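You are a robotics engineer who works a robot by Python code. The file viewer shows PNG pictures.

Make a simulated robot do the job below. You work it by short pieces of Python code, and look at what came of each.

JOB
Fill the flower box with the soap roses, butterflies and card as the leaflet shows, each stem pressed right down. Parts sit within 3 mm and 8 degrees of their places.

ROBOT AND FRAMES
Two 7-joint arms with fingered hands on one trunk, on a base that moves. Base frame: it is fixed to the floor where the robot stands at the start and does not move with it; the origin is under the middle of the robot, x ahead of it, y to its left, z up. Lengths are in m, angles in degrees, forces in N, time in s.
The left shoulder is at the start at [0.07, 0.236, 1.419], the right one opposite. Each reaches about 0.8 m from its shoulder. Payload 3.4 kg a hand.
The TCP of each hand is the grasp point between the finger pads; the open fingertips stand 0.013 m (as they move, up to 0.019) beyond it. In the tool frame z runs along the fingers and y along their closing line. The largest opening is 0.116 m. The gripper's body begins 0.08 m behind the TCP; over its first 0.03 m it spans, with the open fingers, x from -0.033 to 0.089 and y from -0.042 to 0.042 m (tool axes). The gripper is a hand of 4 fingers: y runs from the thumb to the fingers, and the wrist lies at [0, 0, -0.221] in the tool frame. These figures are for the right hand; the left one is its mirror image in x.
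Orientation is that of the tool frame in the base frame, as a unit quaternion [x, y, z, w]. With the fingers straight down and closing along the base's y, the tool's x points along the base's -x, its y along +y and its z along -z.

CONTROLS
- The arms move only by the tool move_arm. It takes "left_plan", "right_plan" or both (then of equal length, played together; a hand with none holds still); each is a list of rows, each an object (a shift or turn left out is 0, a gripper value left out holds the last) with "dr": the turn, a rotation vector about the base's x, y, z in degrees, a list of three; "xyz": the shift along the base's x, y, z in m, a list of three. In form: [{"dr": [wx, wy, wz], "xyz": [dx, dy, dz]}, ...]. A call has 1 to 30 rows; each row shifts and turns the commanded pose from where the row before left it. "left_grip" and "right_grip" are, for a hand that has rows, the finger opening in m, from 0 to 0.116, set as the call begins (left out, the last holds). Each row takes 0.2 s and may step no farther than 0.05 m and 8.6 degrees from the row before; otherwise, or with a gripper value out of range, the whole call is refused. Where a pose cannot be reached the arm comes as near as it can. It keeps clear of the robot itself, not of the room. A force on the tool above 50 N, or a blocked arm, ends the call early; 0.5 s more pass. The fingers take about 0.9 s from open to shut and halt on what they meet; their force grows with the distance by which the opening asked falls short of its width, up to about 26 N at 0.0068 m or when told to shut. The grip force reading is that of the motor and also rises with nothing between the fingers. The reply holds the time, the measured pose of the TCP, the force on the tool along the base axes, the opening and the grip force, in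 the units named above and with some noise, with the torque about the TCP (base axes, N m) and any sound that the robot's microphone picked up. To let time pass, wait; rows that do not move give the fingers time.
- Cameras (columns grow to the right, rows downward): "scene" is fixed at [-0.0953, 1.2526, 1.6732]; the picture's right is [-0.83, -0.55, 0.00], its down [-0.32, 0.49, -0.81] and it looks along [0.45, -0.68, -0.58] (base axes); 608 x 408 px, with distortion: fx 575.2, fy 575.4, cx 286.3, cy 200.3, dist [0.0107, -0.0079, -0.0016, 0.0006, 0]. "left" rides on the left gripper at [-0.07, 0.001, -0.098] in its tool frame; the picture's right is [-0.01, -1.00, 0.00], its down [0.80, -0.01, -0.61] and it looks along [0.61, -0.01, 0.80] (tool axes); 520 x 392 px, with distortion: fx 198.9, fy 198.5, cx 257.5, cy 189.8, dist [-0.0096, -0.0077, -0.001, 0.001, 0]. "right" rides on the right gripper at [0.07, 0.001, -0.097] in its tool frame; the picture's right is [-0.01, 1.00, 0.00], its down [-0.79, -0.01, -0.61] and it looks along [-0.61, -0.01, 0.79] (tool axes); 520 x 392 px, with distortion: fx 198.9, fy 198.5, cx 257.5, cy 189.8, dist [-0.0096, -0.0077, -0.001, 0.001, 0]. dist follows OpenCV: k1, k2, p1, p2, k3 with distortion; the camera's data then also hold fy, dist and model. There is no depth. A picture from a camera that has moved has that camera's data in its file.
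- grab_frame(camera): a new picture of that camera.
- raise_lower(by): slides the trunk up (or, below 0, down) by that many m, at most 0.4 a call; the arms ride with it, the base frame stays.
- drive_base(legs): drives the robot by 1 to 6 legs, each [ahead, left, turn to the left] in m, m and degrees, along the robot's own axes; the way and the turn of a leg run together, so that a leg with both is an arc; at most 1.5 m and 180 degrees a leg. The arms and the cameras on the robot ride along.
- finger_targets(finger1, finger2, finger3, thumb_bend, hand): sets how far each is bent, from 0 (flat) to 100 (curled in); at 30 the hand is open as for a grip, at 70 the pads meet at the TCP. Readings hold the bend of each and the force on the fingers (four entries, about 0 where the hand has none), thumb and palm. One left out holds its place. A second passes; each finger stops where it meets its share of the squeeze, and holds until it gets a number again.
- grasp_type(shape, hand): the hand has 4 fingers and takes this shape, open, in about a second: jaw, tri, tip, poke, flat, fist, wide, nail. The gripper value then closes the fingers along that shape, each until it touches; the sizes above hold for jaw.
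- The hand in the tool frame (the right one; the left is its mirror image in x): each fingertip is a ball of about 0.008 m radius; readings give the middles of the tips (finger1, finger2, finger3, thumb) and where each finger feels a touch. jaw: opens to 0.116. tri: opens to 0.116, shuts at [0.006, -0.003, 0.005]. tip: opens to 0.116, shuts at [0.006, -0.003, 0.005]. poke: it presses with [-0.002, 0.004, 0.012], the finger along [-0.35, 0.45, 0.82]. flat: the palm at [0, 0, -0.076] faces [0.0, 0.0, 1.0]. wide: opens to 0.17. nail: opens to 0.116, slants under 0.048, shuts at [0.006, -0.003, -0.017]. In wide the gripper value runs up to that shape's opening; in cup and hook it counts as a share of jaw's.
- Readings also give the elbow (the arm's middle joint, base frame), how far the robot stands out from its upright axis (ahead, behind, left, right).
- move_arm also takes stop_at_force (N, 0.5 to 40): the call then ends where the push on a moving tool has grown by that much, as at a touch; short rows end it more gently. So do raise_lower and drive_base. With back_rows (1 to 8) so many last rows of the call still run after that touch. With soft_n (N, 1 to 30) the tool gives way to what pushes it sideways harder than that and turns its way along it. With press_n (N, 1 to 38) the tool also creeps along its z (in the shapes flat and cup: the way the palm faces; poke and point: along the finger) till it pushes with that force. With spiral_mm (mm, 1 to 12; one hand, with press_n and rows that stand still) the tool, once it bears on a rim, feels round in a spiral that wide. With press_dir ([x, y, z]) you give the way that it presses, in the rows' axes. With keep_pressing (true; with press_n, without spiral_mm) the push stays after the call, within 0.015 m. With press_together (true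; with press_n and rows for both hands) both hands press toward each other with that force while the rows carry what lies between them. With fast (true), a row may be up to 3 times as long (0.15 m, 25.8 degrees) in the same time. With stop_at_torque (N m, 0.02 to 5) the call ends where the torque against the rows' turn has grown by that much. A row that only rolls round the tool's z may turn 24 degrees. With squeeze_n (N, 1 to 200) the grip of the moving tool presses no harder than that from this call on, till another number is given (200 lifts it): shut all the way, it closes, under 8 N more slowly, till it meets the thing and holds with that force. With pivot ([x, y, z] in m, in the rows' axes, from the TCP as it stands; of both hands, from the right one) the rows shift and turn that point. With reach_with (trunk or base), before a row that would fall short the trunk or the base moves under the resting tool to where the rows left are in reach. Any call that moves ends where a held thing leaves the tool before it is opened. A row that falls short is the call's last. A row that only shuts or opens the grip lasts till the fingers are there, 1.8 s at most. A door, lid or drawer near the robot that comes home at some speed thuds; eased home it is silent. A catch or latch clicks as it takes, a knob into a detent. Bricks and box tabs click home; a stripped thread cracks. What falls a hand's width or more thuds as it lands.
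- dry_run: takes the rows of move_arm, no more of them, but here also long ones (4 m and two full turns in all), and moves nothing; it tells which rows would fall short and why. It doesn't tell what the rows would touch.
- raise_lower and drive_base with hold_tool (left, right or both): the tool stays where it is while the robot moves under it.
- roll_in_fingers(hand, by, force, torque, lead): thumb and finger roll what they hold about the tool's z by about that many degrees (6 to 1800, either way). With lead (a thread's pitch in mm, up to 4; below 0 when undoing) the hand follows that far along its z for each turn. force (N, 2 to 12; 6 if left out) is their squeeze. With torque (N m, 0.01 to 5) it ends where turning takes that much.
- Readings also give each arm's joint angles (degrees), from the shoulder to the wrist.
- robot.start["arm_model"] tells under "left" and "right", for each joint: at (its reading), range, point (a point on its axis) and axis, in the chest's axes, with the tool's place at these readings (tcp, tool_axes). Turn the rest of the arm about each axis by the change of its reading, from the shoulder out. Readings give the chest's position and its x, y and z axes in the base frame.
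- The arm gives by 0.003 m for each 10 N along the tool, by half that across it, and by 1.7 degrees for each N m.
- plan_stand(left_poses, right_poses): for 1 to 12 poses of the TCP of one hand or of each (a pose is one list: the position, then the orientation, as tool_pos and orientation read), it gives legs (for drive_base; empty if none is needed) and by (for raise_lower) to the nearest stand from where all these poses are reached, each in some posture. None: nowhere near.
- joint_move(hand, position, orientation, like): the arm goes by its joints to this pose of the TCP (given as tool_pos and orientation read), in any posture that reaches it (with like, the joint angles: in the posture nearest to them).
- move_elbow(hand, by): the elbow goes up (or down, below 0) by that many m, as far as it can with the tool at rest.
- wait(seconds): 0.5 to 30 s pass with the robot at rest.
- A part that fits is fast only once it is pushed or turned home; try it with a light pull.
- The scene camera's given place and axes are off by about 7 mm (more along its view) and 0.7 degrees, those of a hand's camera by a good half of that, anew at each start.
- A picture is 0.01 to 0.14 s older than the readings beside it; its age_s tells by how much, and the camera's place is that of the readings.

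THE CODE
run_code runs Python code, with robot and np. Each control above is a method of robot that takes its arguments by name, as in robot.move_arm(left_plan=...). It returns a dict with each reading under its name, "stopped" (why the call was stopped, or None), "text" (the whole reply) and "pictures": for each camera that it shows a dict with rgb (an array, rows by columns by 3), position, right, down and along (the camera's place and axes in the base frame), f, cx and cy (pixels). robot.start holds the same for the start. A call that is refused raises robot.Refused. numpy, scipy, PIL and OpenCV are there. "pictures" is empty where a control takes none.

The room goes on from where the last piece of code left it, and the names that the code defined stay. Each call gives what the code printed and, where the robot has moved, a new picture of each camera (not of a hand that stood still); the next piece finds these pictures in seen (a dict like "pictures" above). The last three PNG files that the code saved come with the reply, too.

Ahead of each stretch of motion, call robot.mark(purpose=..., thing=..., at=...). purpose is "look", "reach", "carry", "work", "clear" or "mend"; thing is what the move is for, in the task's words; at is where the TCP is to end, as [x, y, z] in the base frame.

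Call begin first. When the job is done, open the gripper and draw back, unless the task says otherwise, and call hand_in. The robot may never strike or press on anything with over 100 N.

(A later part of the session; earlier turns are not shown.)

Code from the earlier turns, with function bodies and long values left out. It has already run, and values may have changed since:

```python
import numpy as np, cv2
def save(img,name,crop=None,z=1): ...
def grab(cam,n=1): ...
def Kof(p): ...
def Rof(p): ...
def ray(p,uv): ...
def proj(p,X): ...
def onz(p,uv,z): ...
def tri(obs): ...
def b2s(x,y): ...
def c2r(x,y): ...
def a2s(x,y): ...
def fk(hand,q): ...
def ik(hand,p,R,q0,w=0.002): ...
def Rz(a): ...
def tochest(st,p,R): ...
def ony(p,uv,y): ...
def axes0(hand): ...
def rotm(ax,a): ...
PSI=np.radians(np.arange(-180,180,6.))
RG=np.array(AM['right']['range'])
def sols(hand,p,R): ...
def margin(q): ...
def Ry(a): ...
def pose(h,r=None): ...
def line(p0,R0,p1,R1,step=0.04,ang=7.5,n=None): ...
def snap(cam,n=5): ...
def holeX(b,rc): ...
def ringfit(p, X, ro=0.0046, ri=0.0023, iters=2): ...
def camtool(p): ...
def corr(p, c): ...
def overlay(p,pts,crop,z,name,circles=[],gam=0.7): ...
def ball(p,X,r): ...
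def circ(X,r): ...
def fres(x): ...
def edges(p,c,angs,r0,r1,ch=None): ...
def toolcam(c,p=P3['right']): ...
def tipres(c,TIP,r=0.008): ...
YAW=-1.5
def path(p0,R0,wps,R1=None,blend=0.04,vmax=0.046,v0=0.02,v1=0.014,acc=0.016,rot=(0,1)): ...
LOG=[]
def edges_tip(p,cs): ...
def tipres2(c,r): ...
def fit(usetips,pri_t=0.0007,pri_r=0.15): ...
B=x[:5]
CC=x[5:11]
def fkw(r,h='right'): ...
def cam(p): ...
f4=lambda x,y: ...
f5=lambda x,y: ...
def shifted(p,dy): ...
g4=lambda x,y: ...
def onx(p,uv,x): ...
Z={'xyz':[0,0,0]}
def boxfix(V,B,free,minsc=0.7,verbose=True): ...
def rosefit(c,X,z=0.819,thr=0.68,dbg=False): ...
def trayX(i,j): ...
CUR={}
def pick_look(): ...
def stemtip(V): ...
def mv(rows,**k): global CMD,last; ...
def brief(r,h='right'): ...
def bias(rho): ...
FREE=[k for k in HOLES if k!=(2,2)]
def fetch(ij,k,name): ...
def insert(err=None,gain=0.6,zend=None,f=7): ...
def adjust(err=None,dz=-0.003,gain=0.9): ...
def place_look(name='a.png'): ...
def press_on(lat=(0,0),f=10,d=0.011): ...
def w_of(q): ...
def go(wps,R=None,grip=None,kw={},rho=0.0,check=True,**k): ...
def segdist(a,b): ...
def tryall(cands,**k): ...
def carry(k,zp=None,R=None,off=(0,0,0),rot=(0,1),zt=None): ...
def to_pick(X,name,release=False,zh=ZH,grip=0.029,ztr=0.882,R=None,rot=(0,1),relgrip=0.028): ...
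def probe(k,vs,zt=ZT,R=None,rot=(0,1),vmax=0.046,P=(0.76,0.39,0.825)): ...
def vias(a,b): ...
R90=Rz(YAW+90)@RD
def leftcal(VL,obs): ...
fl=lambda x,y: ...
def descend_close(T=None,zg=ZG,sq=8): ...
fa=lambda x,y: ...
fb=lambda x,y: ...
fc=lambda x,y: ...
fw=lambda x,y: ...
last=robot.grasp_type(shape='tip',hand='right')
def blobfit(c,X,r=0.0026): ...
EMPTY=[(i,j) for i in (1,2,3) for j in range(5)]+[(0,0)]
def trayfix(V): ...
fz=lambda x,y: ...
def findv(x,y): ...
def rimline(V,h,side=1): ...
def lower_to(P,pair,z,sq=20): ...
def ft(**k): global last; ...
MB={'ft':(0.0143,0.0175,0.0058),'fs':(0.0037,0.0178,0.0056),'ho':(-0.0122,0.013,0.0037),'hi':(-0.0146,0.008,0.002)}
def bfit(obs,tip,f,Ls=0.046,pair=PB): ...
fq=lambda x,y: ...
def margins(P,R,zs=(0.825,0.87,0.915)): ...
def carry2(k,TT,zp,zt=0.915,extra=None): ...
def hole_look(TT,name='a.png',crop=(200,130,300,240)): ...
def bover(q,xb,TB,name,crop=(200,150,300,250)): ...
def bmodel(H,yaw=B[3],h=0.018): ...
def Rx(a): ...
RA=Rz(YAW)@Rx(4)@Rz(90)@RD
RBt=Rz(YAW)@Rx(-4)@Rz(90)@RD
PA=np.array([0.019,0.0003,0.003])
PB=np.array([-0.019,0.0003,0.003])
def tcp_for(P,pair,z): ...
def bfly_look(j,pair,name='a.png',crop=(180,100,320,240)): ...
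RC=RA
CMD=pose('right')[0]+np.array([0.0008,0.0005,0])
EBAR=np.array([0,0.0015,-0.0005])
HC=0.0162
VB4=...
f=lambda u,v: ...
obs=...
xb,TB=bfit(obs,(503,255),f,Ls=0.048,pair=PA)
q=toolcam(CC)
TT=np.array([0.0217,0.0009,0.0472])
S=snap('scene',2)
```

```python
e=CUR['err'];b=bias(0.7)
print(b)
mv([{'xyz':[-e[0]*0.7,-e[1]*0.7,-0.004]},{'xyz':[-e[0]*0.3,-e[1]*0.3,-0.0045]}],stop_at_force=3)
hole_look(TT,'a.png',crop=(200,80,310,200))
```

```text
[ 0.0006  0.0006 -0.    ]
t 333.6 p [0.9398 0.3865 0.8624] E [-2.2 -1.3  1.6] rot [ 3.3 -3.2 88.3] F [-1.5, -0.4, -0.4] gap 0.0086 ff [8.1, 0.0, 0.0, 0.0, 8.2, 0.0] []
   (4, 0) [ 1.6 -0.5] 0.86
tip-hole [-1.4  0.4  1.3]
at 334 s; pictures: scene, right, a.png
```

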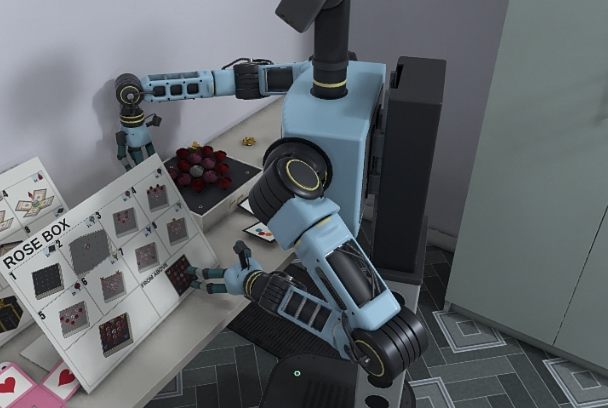

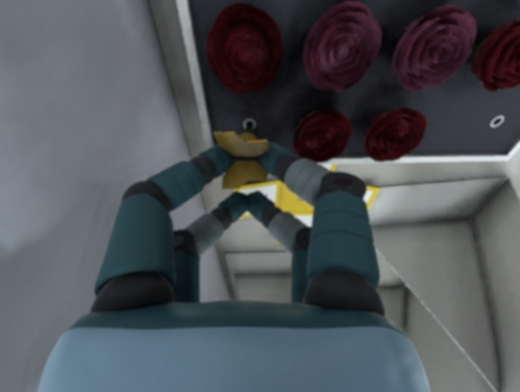

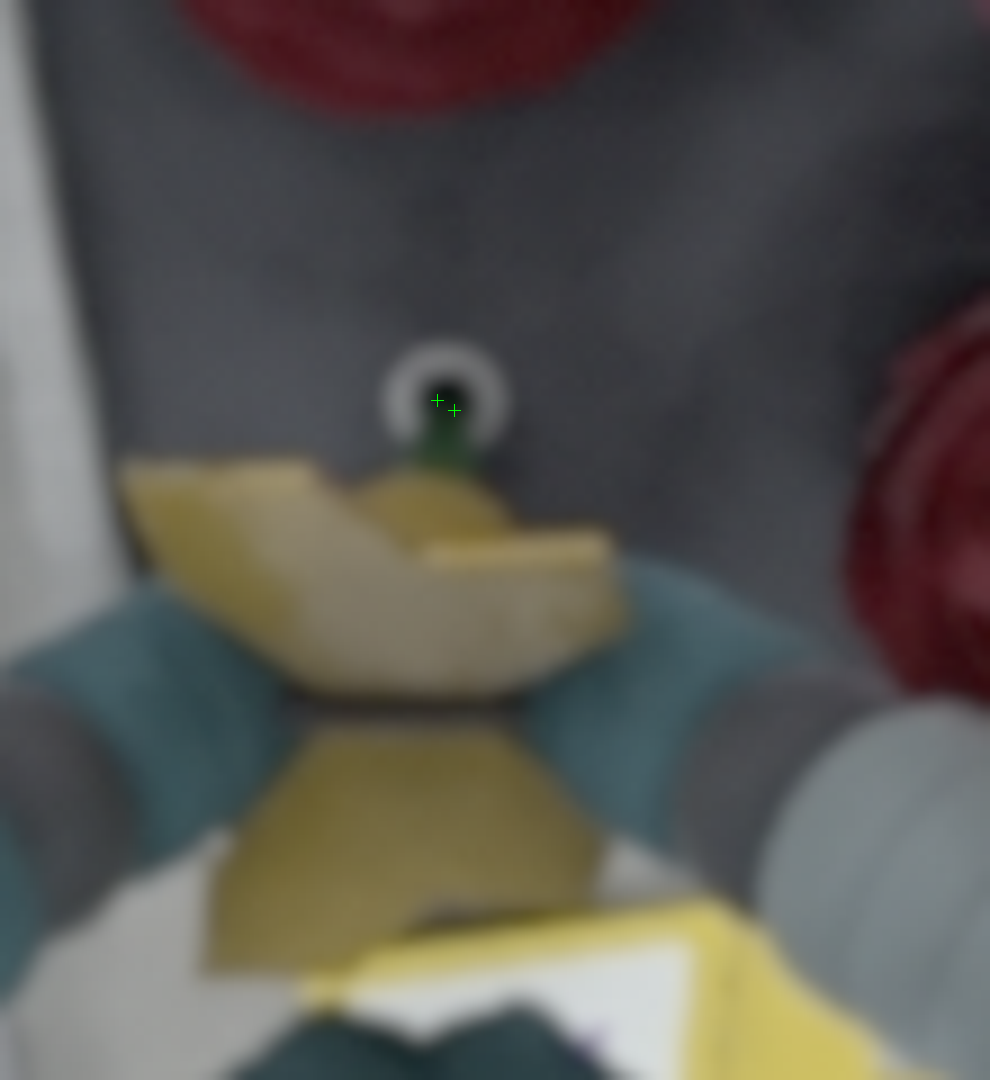

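```python
rows=[{'xyz':[0.0002,0,-0.003]},{'xyz':[0,0,-0.003]},{'xyz':[-0.0003,0.0002,-0.003]},{'xyz':[-0.0005,0.0003,-0.003]},{'xyz':[-0.0005,0.0003,-0.003]},{'xyz':[-0.0005,0.0002,-0.003]}]
mv(rows,stop_at_force=5)
V=snap('right',4);c=cam(V)
overlay(c,[],(190,80,320,210),7,'a.png',bmodel(holeX(B,(0,0))+[0,-0.0008,0],B[3],0.0206+0.012),gam=0.6)
```

```text
t 335.3 p [0.9367 0.3842 0.8477] E [-0.7  2.  -1.7] rot [ 3.3 -3.3 88.4] F [1.2, 1.3, 1.6] gap 0.009 ff [8.8, 0.1, 0.0, 0.1, 9.9, 0.1] []
at 335 s; pictures: scene, right, a.png
```

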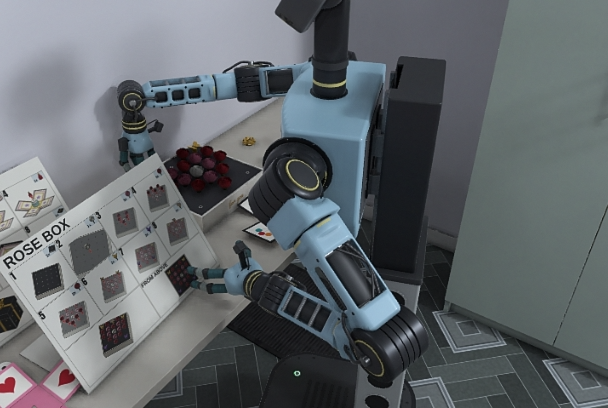

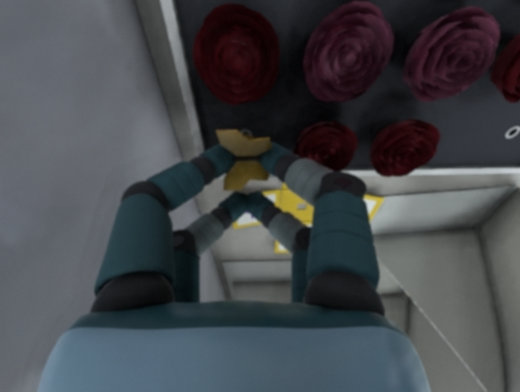

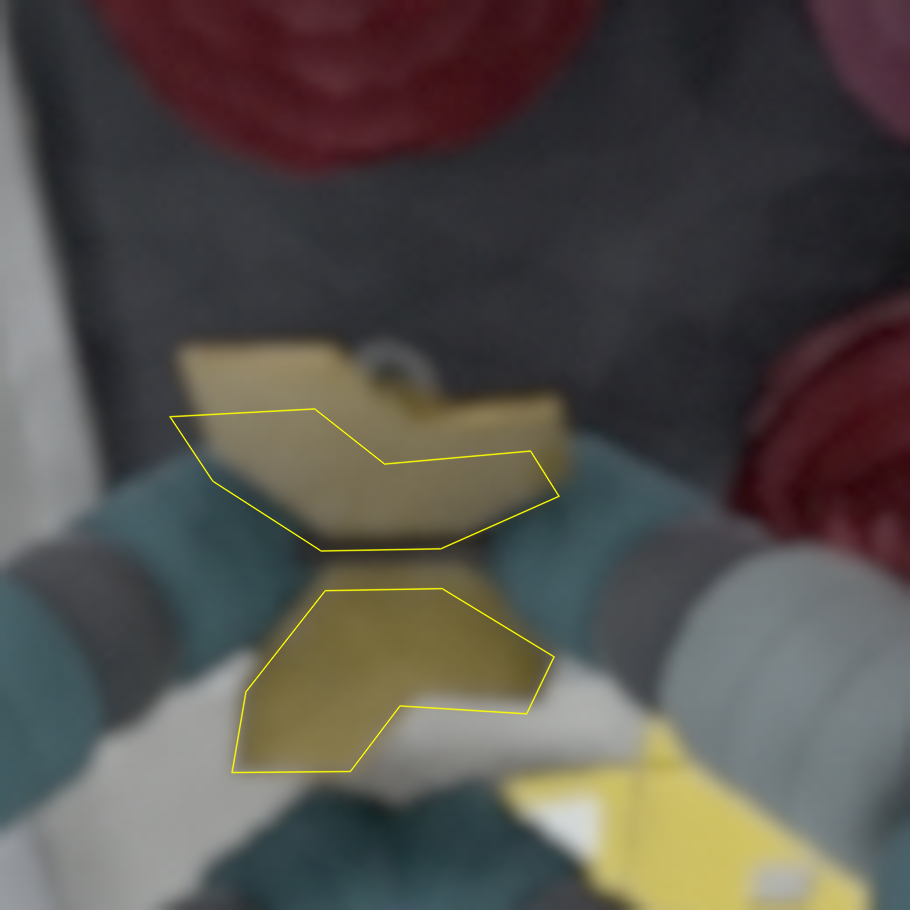

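```python
H=holeX(B,(0,0))+[0.0002,-0.0008,0]
body=c['tcp']+c['Rt']@xb[:3]
print(H,body,(body-H)*1000)
print(boxfix(V,B,FREE))
for l in LOG[-3:]: print(l['right_joint angles'], l['right_elbow'] if 'right_elbow' in l else '', l.get('chest_pos'))
print(last['text'])
```

```text
[0.9381 0.3677 0.8124] [0.9373 0.3643 0.8483] [-0.8135 -3.4521 35.8409]
[]
[70.4, 27.3, -66.9, 64.1, -109.0, 91.0, 52.6] [0.728, 0.153, 1.0812] None
[69.3, 28.0, -67.1, 65.0, -109.2, 90.1, 52.7] [0.7247, 0.1498, 1.077] None
[67.6, 28.4, -67.7, 65.4, -109.8, 88.2, 52.8] [0.7236, 0.1507, 1.0696] None
time_s: 335.3
left_tool_pos: [0.5639, 0.5231, 0.8151]
left_orientation: [0.109, 0.787, -0.084, 0.602]
left_ft_force: [0.7, -0.1, -0.3]
left_ft_torque: [0.0, 0.01, 0.01]
left_finger_gap: 0.1158
left_grip_force: 0.1
left_shape: jaw
left_bend: [30.0, 30.0, 30.0, 30.0]
left_finger forces: [0.0, 0.0, 0.0, 0.1, 0.0, 0.1]
left_fingertips: [[-0.0184, 0.0666, 0.0052], [0.0188, 0.0661, 0.0047], [0.0188, -0.0662, 0.005], [-0.0187, -0.0653, 0.0047]]
left_joint angles: [-56.3, 28.2, -23.6, 131.6, -144.7, -5.0, -129.9]
left_elbow: [0.0972, 0.6767, 0.999]
right_tool_pos: [0.9367, 0.3842, 0.8477]
right_orientation: [-0.697, 0.716, 0.026, 0.026]
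right_ft_force: [1.2, 1.3, 1.6]
right_ft_torque: [-0.03, -0.05, 0.04]
right_finger_gap: 0.009
right_grip_force: 9.6
right_shape: tip
right_bend: [67.0, 72.0, 70.0, 65.0]
right_finger forces: [8.8, 0.1, 0.0, 0.1, 9.9, 0.1]
right_fingertips: [[0.0189, 0.012, 0.0044], [-0.018, 0.0037, 0.0038], [-0.0191, -0.0073, 0.004], [0.0184, -0.0126, 0.0032]]
right_touch: [[0.019, 0.0075, 0.0034], -, -, [0.0189, -0.0085, 0.0039]]
right_joint angles: [67.6, 28.4, -67.7, 65.4, -109.8, 88.2, 52.8]
right_elbow: [0.7236, 0.1507, 1.0696]
right joints allow a turn about the tool's z of: [120.0, -220.0]
trunk travel left (down, up): [-0.664, 0.276]
robot x, y, heading: [0.323, 0.3767, 18.3]
stands out: [0.64, 0.263, 0.426, 0.417]
chest position: [0.3248, 0.3758, 1.1566]
chest axes: [[0.949, 0.3153, -0.0016], [-0.3153, 0.949, -0.0001], [0.0015, 0.0006, 1.0]]
at 335 s; pictures: none, as the robot has not moved
```

```python
mv([{'xyz':[0.0003,0.0015,-0.002]},{'xyz':[0.0002,0.001,-0.003]},{'xyz':[0,0,-0.003]}],stop_at_force=6)
p,R=pose('right');body=p+R@xb[:3];print((body-H)*1000)
V=snap('right',4);c=cam(V)
overlay(c,[],(190,80,320,210),7,'a.png',bmodel(H,B[3],body[2]-H[2]),gam=0.6)
```

```text
t 336.2 p [0.937  0.3875 0.8373] E [-0.5  1.2  0.7] rot [ 3.3 -3.2 88.4] F [2.4, -0.1, 1.8] gap 0.0091 ff [7.7, 0.0, 0.1, 0.0, 10.3, 0.0] []
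[-0.5137 -0.1503 25.5022]
at 336 s; pictures: scene, right, a.png
```

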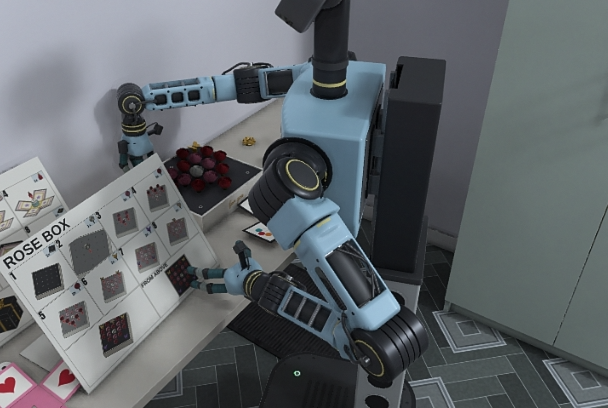

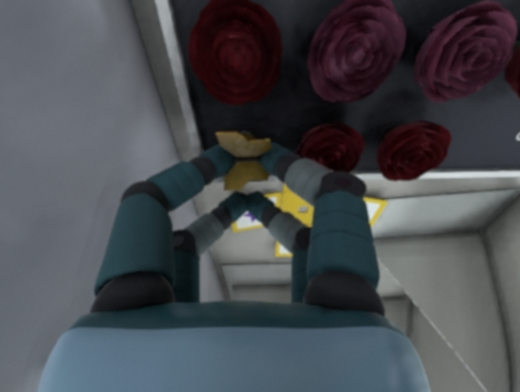

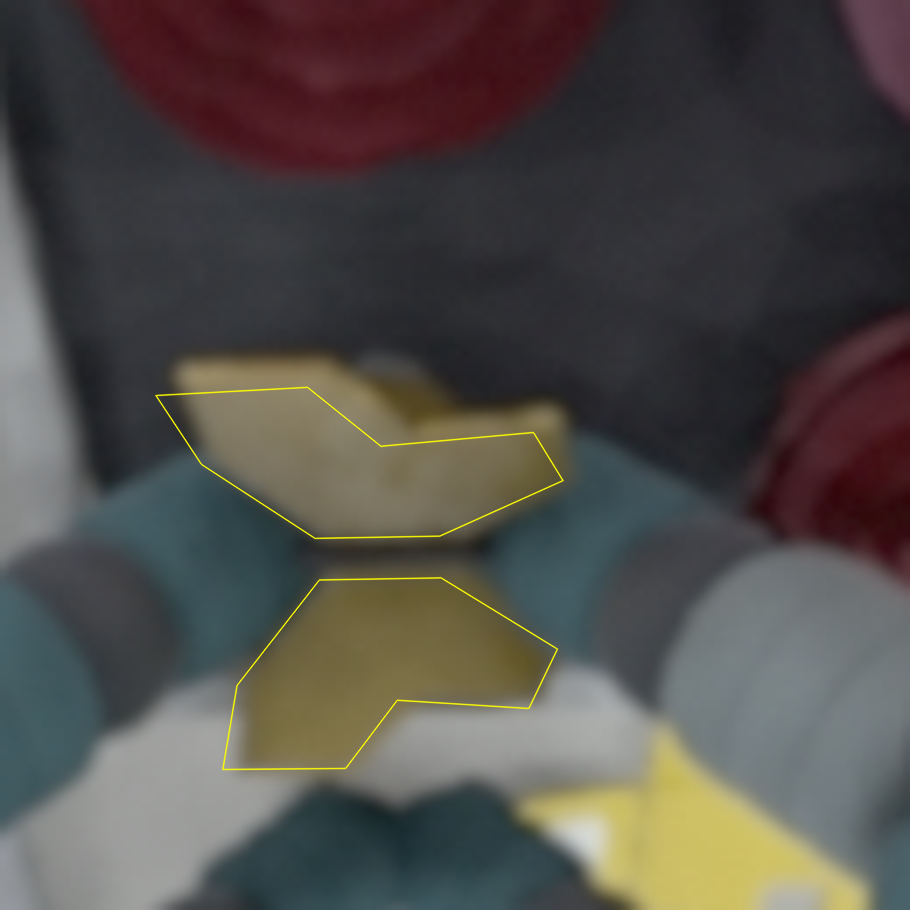

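```python
robot.mark(purpose='work',thing='yellow butterfly',at=[0.938,0.388,0.831])
r=mv([{'xyz':[0.001,0.0005,0]},Z],right_grip=0,squeeze_n=18)
r=mv([{'xyz':[0,0,-0.003]}]*5,stop_at_force=15)
print(r['stopped'],[l for l in r['text'].split('\n') if 'heard' in l], r['right_fingertips'])
V=snap('right',4);c=cam(V)
overlay(c,[],(190,80,320,210),7,'a.png',bmodel(H,B[3],0.0206),gam=0.6)
```

```text
t 336.9 p [0.9371 0.388  0.8383] E [ 0.4  1.2 -0.3] rot [ 3.4 -2.9 88.3] F [-0.4, -0.7, 0.0] gap 0.0092 ff [15.7, 0.1, 0.0, 0.1, 15.3, 0.0] []
t 338.7 p [0.9389 0.3895 0.8303] E [-1.4 -0.3  0. ] rot [ 3.3 -2.9 88.3] F [-1.3, -1.5, 3.7] gap 0.0092 ff [18.1, 0.0, 0.0, 0.0, 15.8, 0.1] ['heard: snap', 'stopped in row 5 (right hand): the force on the tool changed']
stopped in row 5 (right hand): the force on the tool changed by as much as was asked; the commanded pose now lies on the row's line, as far along as the tool got ['heard: snap'] [[0.0191, 0.0108, 0.0034], [-0.018, 0.0037, 0.0038], [-0.0191, -0.0073, 0.004], [0.0183, -0.0133, 0.0029]]
at 339 s; pictures: scene, right, a.png
```

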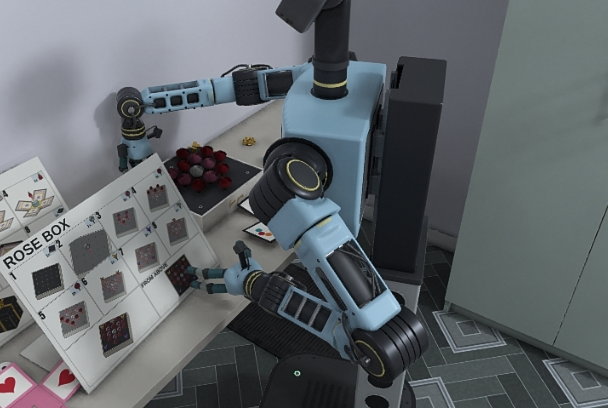

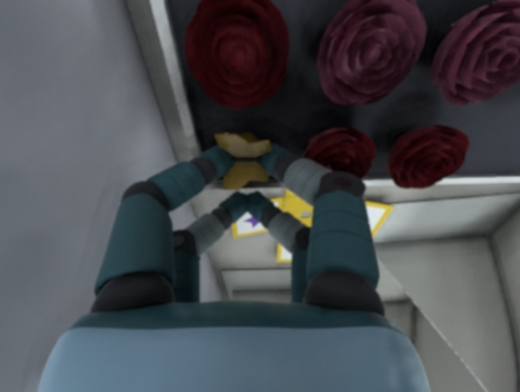

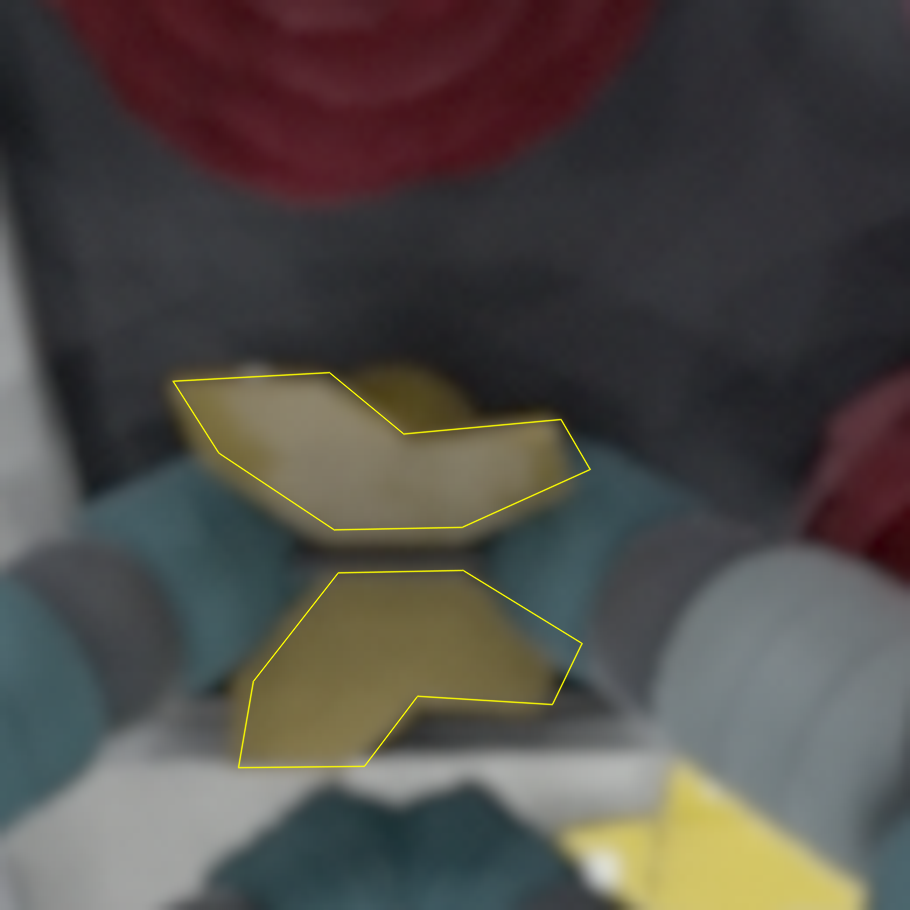

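```python
FREE.remove((0,0))
p0=pose('right')[0]
robot.mark(purpose='clear',thing='yellow butterfly',at=[p0[0]-0.005,p0[1],0.872])
ft(thumb_bend=57)
CMD=pose('right')[0]+np.array([-0.001,0,0])
mv([{'xyz':[-0.002,0,0.004]},{'xyz':[-0.002,0,0.004]},{'xyz':[-0.001,0,0.010]},{'xyz':[0,0,0.014]},{'xyz':[0,0,0.010]}],stop_at_force=8)
V=snap('right',4);c=cam(V)
overlay(c,[],(190,70,320,200),7,'a.png',bmodel(H,B[3],0.0206),gam=0.6)
```

```text
t 340.1 p [0.9388 0.3895 0.8304] E [-1.3 -0.3 -0.1] rot [ 3.6 -2.9 88.3] F [-0.4, -0.3, 4.6] gap 0.0226 ff [14.9, 0.0, 0.0, 0.0, 0.0, 0.0] []
    [[0.0189, 0.0124, 0.0045], [-0.0188, 0.0046, 0.0052], [-0.0192, -0.0098, 0.004], [0.0198, -0.025, 0.0031]] [68.0, 71.0, 70.0, 57.0] [[0.0191, 0.0059, 0.0043], None, None, None] 6.7
t 342.3 p [0.9339 0.3887 0.8701] E [-1.1  0.8  2.3] rot [ 3.3 -3.3 88.3] F [1.1, -0.4, 0.4] gap 0.0254 ff [0.1, 0.0, 0.1, 0.0, 0.0, 0.0] []
at 342 s; pictures: scene, right, a.png
```

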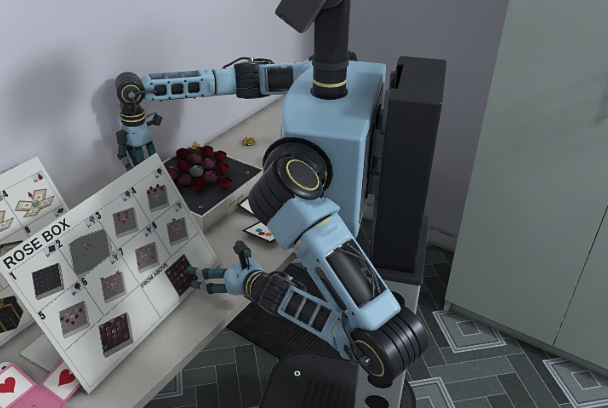

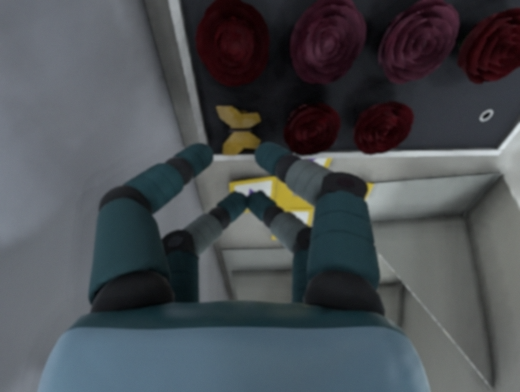

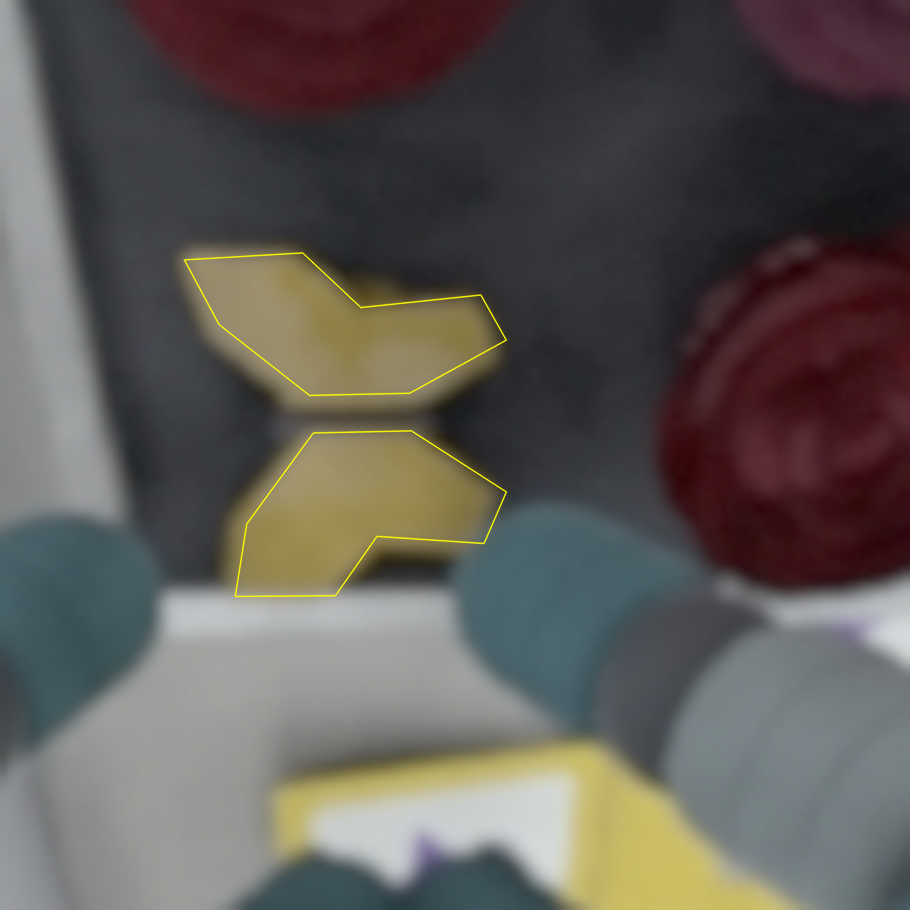

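```python
P=trayX(0,3);RC=RA
X=tcp_for(P,PA,0.833);print(P,X)
to_pick(X,'purple butterfly',R=RC,zh=X[2],ztr=0.89,grip=0.033)
P=bfly_look(3,PA)
```

```text
[ 0.6789 -0.2297  0.    ] [ 0.6797 -0.211   0.8373]
t 347.1 p [ 0.6816 -0.2122  0.8369] E [-1.9  2.7 -0.1] rot [ 3.  -3.2 88.3] F [-0.4, 0.4, 0.7] gap 0.0331 ff [0.1, 0.0, 0.0, 0.0, 0.1, 0.0] []
   q [ 57. 120. -96.  85. -63.  59. -25.]
tray holes 11 off [ 0.9 -0.8 -0.9] rms px 0.15
pair - post [0.9 0.1] height over tray 0.0395
at 347 s; pictures: scene, right, a.png
```

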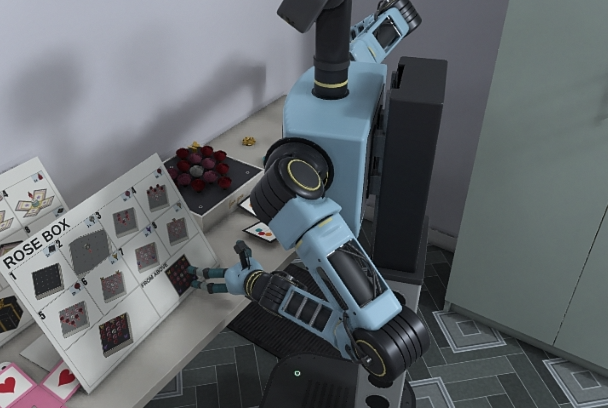

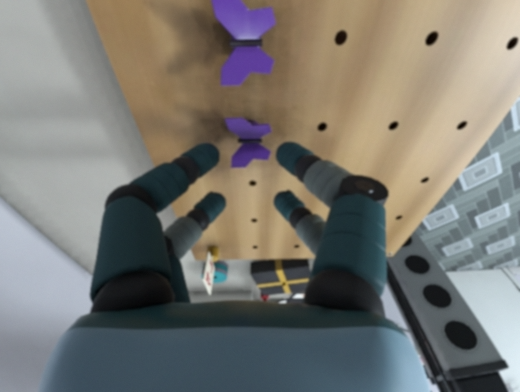

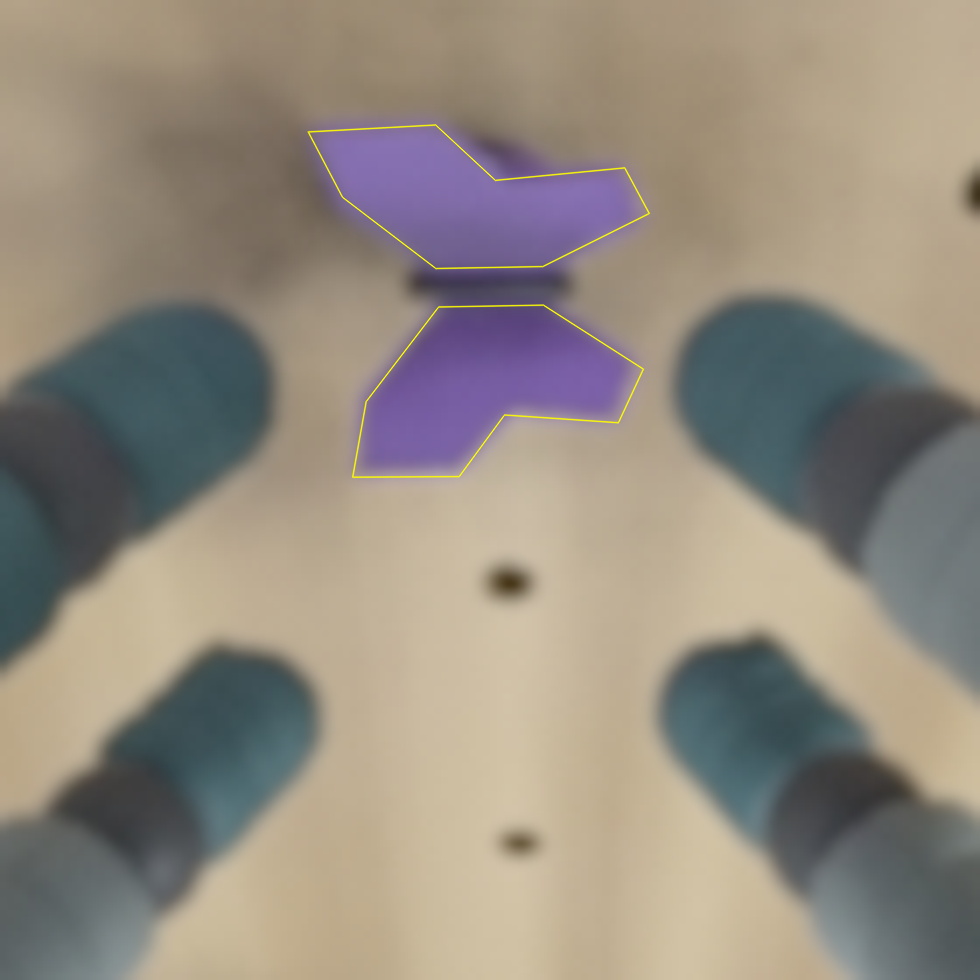

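```python
PA2=np.array([0.019,-0.001,0.003])
lower_to(P,PA2,CUR['zs']+HC,sq=10)
P=bfly_look(3,PA2)
```

```text
t 348.6 p [ 0.6804 -0.2121  0.8135] E [-2.3  2.2 -0.1] rot [ 3.2 -3.2 88.3] F [-0.2, 0.4, 0.3] gap 0.0331 ff [0.0, 0.0, 0.0, 0.0, 0.0, 0.0] []
tray holes 11 off [ 0.5 -1.4 -1.1] rms px 0.17
pair - post [1.4 0.7] height over tray 0.0162
at 349 s; pictures: scene, right, a.png
```

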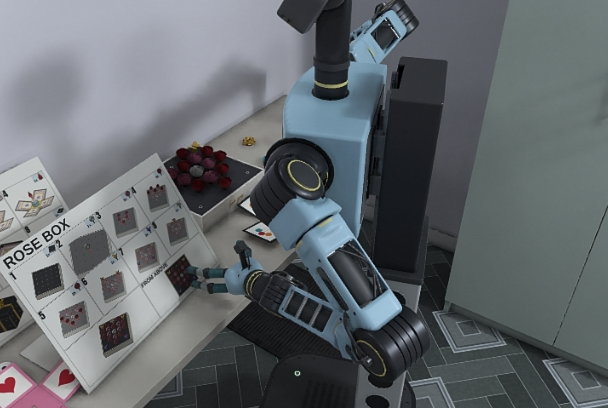

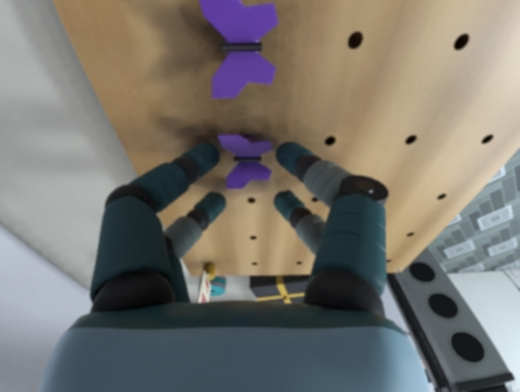

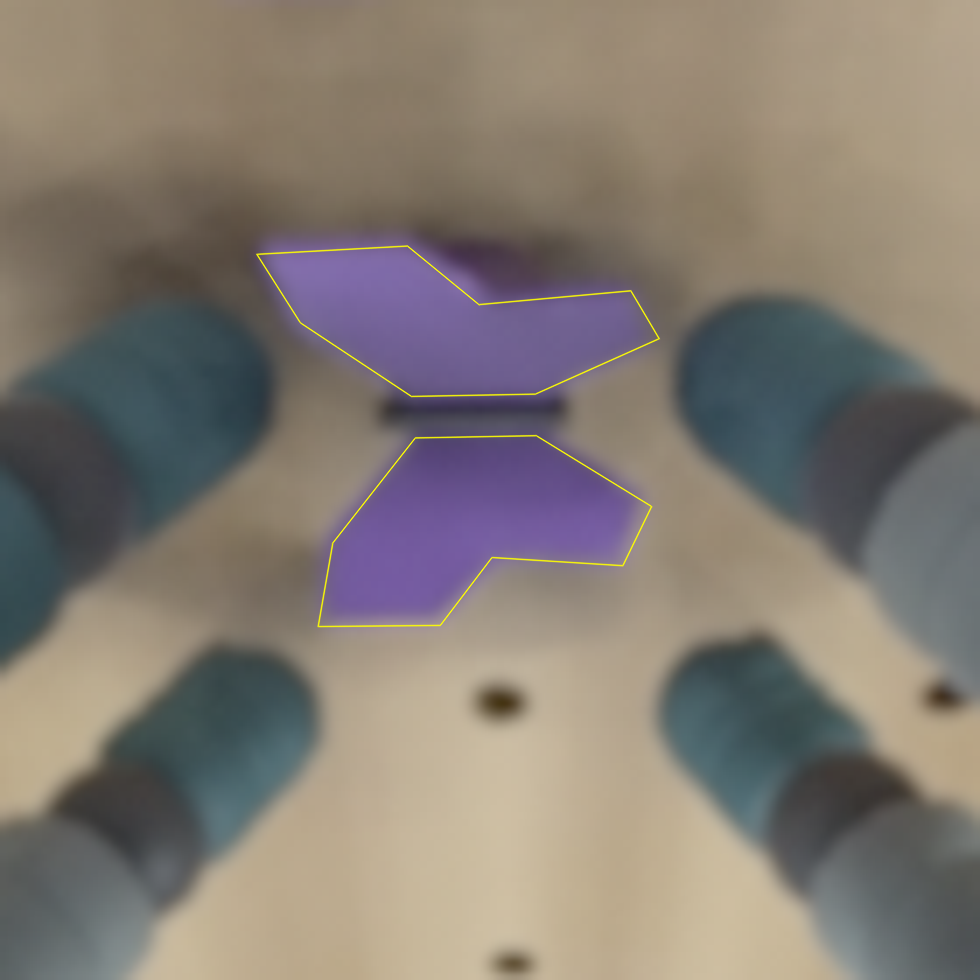

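```python
mv([{'xyz':[-0.0013,-0.001,0]},Z,Z],right_grip=0,squeeze_n=10)
print(last['right_fingertips'],last['right_touch'])
P=bfly_look(3,PA2)
```

```text
t 349.7 p [ 0.6782 -0.2109  0.8148] E [-1.4  0.  -1.4] rot [ 3.2 -3.  88.4] F [0.3, -0.2, 0.3] gap 0.0083 ff [1.0, 0.0, 0.1, 0.1, 1.2, 0.0] []
[[0.0189, 0.0161, 0.0056], [-0.0193, 0.011, 0.0046], [-0.0185, -0.0119, 0.0038], [0.0191, -0.0137, 0.0049]] [[0.0186, 0.0101, 0.0034], None, None, [0.0191, -0.0069, 0.0058]]
tray holes 12 off [-0.3 -0.7  0.4] rms px 0.13
pair - post [0.  1.2] height over tray 0.0161
at 350 s; pictures: scene, right, a.png
```

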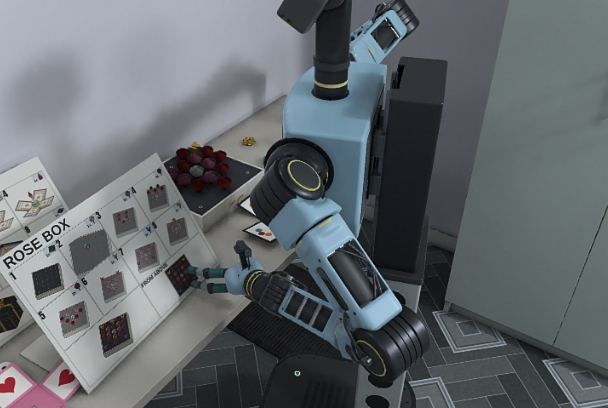

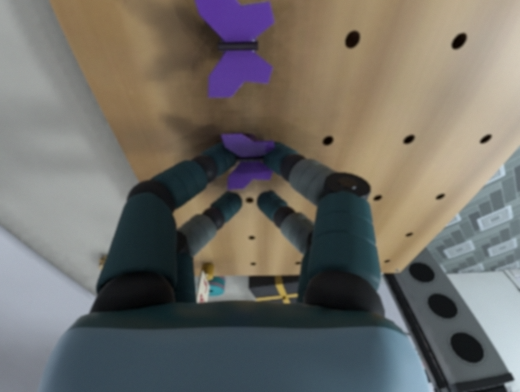

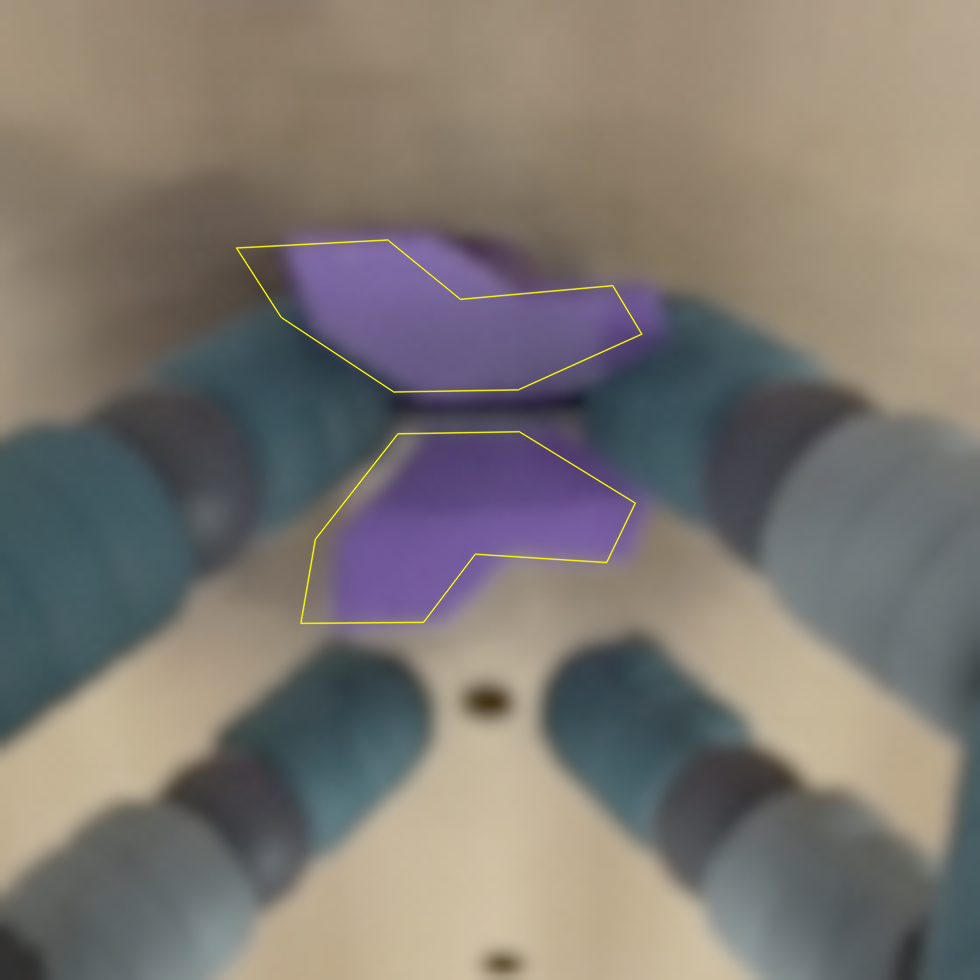

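```python
mv([Z,Z])
print(last['right_fingertips'],last['right_touch'])
ff=last['right_finger forces']
if min(ff[0],ff[4])>5:
    T=holeX(B,(4,0))
    robot.mark(purpose='carry',thing='purple butterfly',at=[T[0],T[1]+0.019,0.83])
    mv([{'xyz':[0,0,d]} for d in (0.005,0.008,0.010,0.012,0.012,0.008)])
    EMPTY.append((0,3))
VB5=snap('right',5);save(VB5['rgb'],'b.png',crop=(200,100,300,200),z=10)
q=toolcam(CC);q['avg']=VB5['avg'];bover(q,xb,TB,'a.png',crop=(200,100,300,200))
```

```text
t 350.6 p [ 0.6781 -0.211   0.8145] E [-1.3  0.1 -1.1] rot [ 3.2 -3.  88.4] F [0.6, 0.4, 0.0] gap 0.0072 ff [8.3, 0.0, 0.0, 0.0, 8.7, 0.1] []
[[0.0192, 0.0147, 0.0036], [-0.0192, 0.0055, 0.0038], [-0.0189, -0.0057, 0.0038], [0.0194, -0.012, 0.0036]] [[0.0185, 0.0075, 0.0043], None, None, [0.0193, -0.0072, 0.0038]]
t 352.3 p [ 0.6752 -0.2129  0.8675] E [1.6 2.  0.9] rot [ 3.2 -3.  88.4] F [0.1, 0.8, 0.7] gap 0.0073 ff [8.5, 0.0, 0.0, 0.0, 8.5, 0.0] []
at 352 s; pictures: scene, right, b.png, a.png
```

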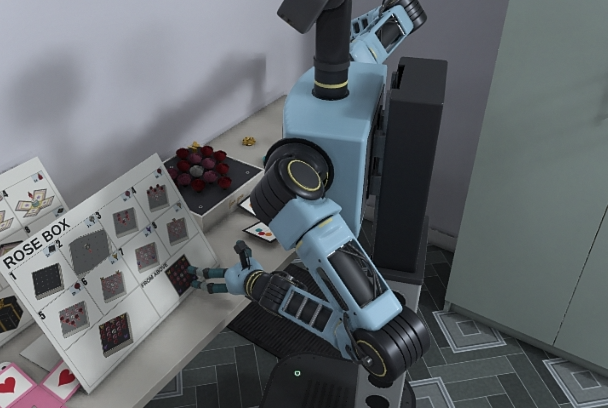

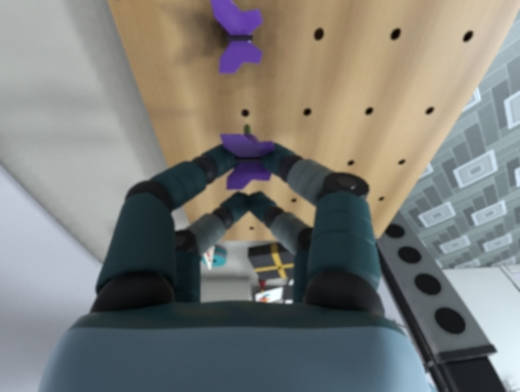

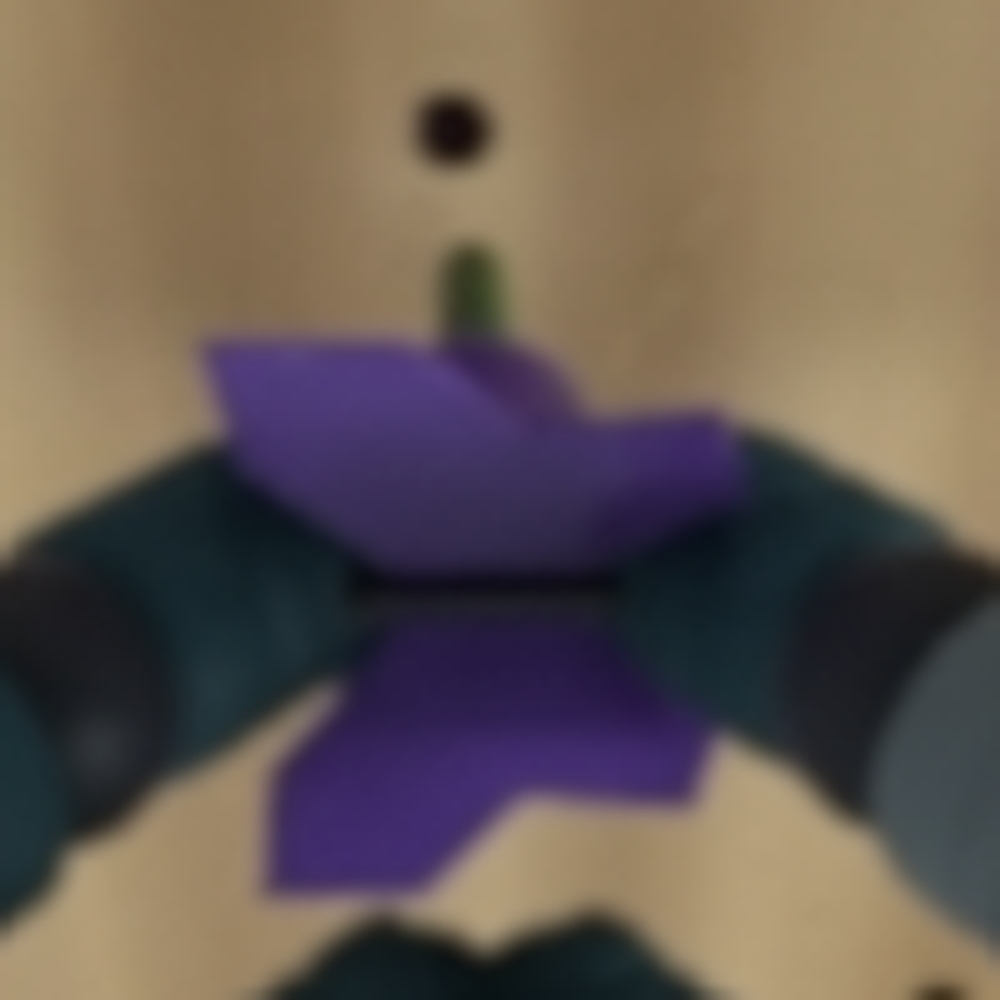

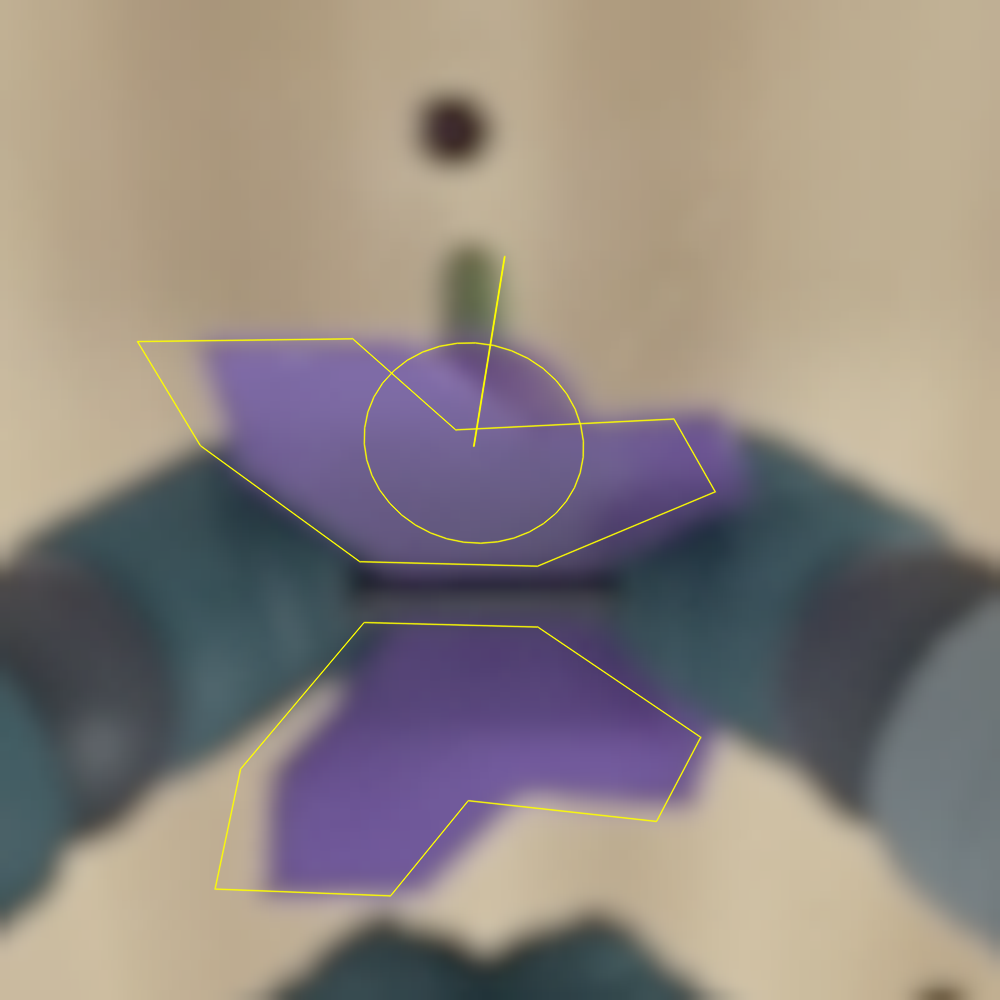

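```python
obs={('ft',-1):(198,340),('fs',-1):(420,338),('ho',-1):(725,410),('hi',-1):(752,490),('ft',1):(264,893),('fs',1):(432,893),('ho',1):(695,805),('hi',1):(718,735)}
xb,TB=bfit(obs,(468,247),f,Ls=0.048,pair=PA)
TT=TB(xb,[[0,0,-xb[6]]])[0]
T=holeX(B,(4,0))-RC@TT;print(T)
for P_ in [T[:2],(0.76,0.39),(0.78,0.39),(0.80,0.39),(0.78,0.37),(0.80,0.36),(0.76,0.41)]:
    print(P_,margins(P_,RC,zs=(0.83,0.873,0.895,0.915)))
```

```text
body [19.1  0.9 -0.6] rot xyz(butterfly axes) [-2.6 -3.3 -2.6] +- [0.5 0.3 0.3] L 0.05 tip [21.5 -1.9 49.3] rms 1.17
[0.7406 0.3916 0.8631]
[0.7406 0.3916] [[29, -4], [27, 2], [26, 3], [26, 3]]
(0.76, 0.39) [[33, -3], [31, 1], [30, 3], [29, 4]]
(0.78, 0.39) [[37, -3], [35, 0], [34, 3], [34, 3]]
(0.8, 0.39) [[42, -3], [39, -1], [39, 2], [38, 3]]
(0.78, 0.37) [[35, 0], [32, 2], [31, 5], [31, 7]]
(0.8, 0.36) [[38, -1], [36, 3], [35, 5], [34, 7]]
(0.76, 0.41) [[36, -7], [34, -1], [33, -1], [32, 0]]
at 352 s; pictures: none, as the robot has not moved
```

```python
print(len(PSI))
for z in (0.885,0.905):
    print('z',z)
    for y in (0.42,0.41,0.40,0.39,0.37):
        print(y,[margins((x,y),RC,zs=(z,))[0][1] for x in (0.70,0.72,0.74,0.78,0.82,0.86,0.90)])
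```

```text
60
z 0.885
0.42 [-3, -3, -3, -3, -4, -6, -10]
0.41 [-2, -1, -1, -1, -3, -5, -9]
0.4 [0, 1, 1, 1, -2, -5, -8]
0.39 [2, 3, 3, 2, -1, -4, -7]
0.37 [6, 6, 6, 3, 1, -1, -4]
z 0.905
0.42 [-1, -1, -2, -2, -4, -6, -9]
0.41 [0, 0, 0, -1, -2, -4, -7]
0.4 [1, 2, 2, 1, 0, -2, -6]
0.39 [3, 3, 3, 3, 1, -2, -5]
0.37 [7, 7, 7, 6, 3, 0, -3]
at 352 s; pictures: none, as the robot has not moved
```

```python
print(np.round(RBt,3),np.round(R90,3),RG)
def leanR(side,fwd=0): # side>0: wrist toward -y ; fwd>0: wrist toward -x
    return Rz(YAW)@Ry(-fwd)@Rx(side)@Rz(-YAW)@R90
print(np.round(leanR(4),3))
for side in (0,4,8,12):
  for fwd in (0,4):
    R_=leanR(side,fwd);Hh=holeX(B,(4,0));T_=Hh+[0,0,0.016]-R_@PB
    print(side,fwd,np.round(T_,3),margins(T_[:2],R_,zs=(0.822,0.87,0.915)))
T_=holeX(B,(4,4))-RC@TT;print(T_,margins(T_[:2],RC,zs=(0.822,0.87,0.915)))
```

```text
[[-0.026 -1.    -0.002]
 [-0.997  0.026 -0.07 ]
 [ 0.07  -0.    -0.998]] [[-0.026 -1.     0.   ]
 [-1.     0.026  0.   ]
 [ 0.     0.    -1.   ]] [[ -66.  170.]
 [ -23.  147.]
 [-147.  147.]
 [   2.  144.]
 [-164.  164.]
 [-115.  115.]
 [-172.  172.]]
[[-0.026 -1.     0.002]
 [-0.997  0.026  0.07 ]
 [-0.07  -0.    -0.998]]
0 0 [0.742 0.355 0.831] [[27, 0], [24, 3], [23, 7]]
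0 4 [0.742 0.355 0.831] [[25, -1], [21, 4], [20, 7]]
4 0 [0.742 0.354 0.83 ] [[25, 1], [22, 5], [21, 10]]
4 4 [0.742 0.354 0.83 ] [[23, 2], [19, 5], [18, 10]]
8 0 [0.742 0.354 0.829] [[24, 3], [21, 7], [19, 13]]
8 4 [0.742 0.354 0.829] [[21, 3], [18, 7], [16, 13]]
12 0 [0.742 0.354 0.827] [[22, 4], [19, 10], [17, 15]]
12 4 [0.742 0.354 0.827] [[19, 4], [16, 9], [14, 14]]
[0.7356 0.1956 0.8631] [[14, 14], [11, 11], [9, 9]]
at 352 s; pictures: none, as the robot has not moved
```

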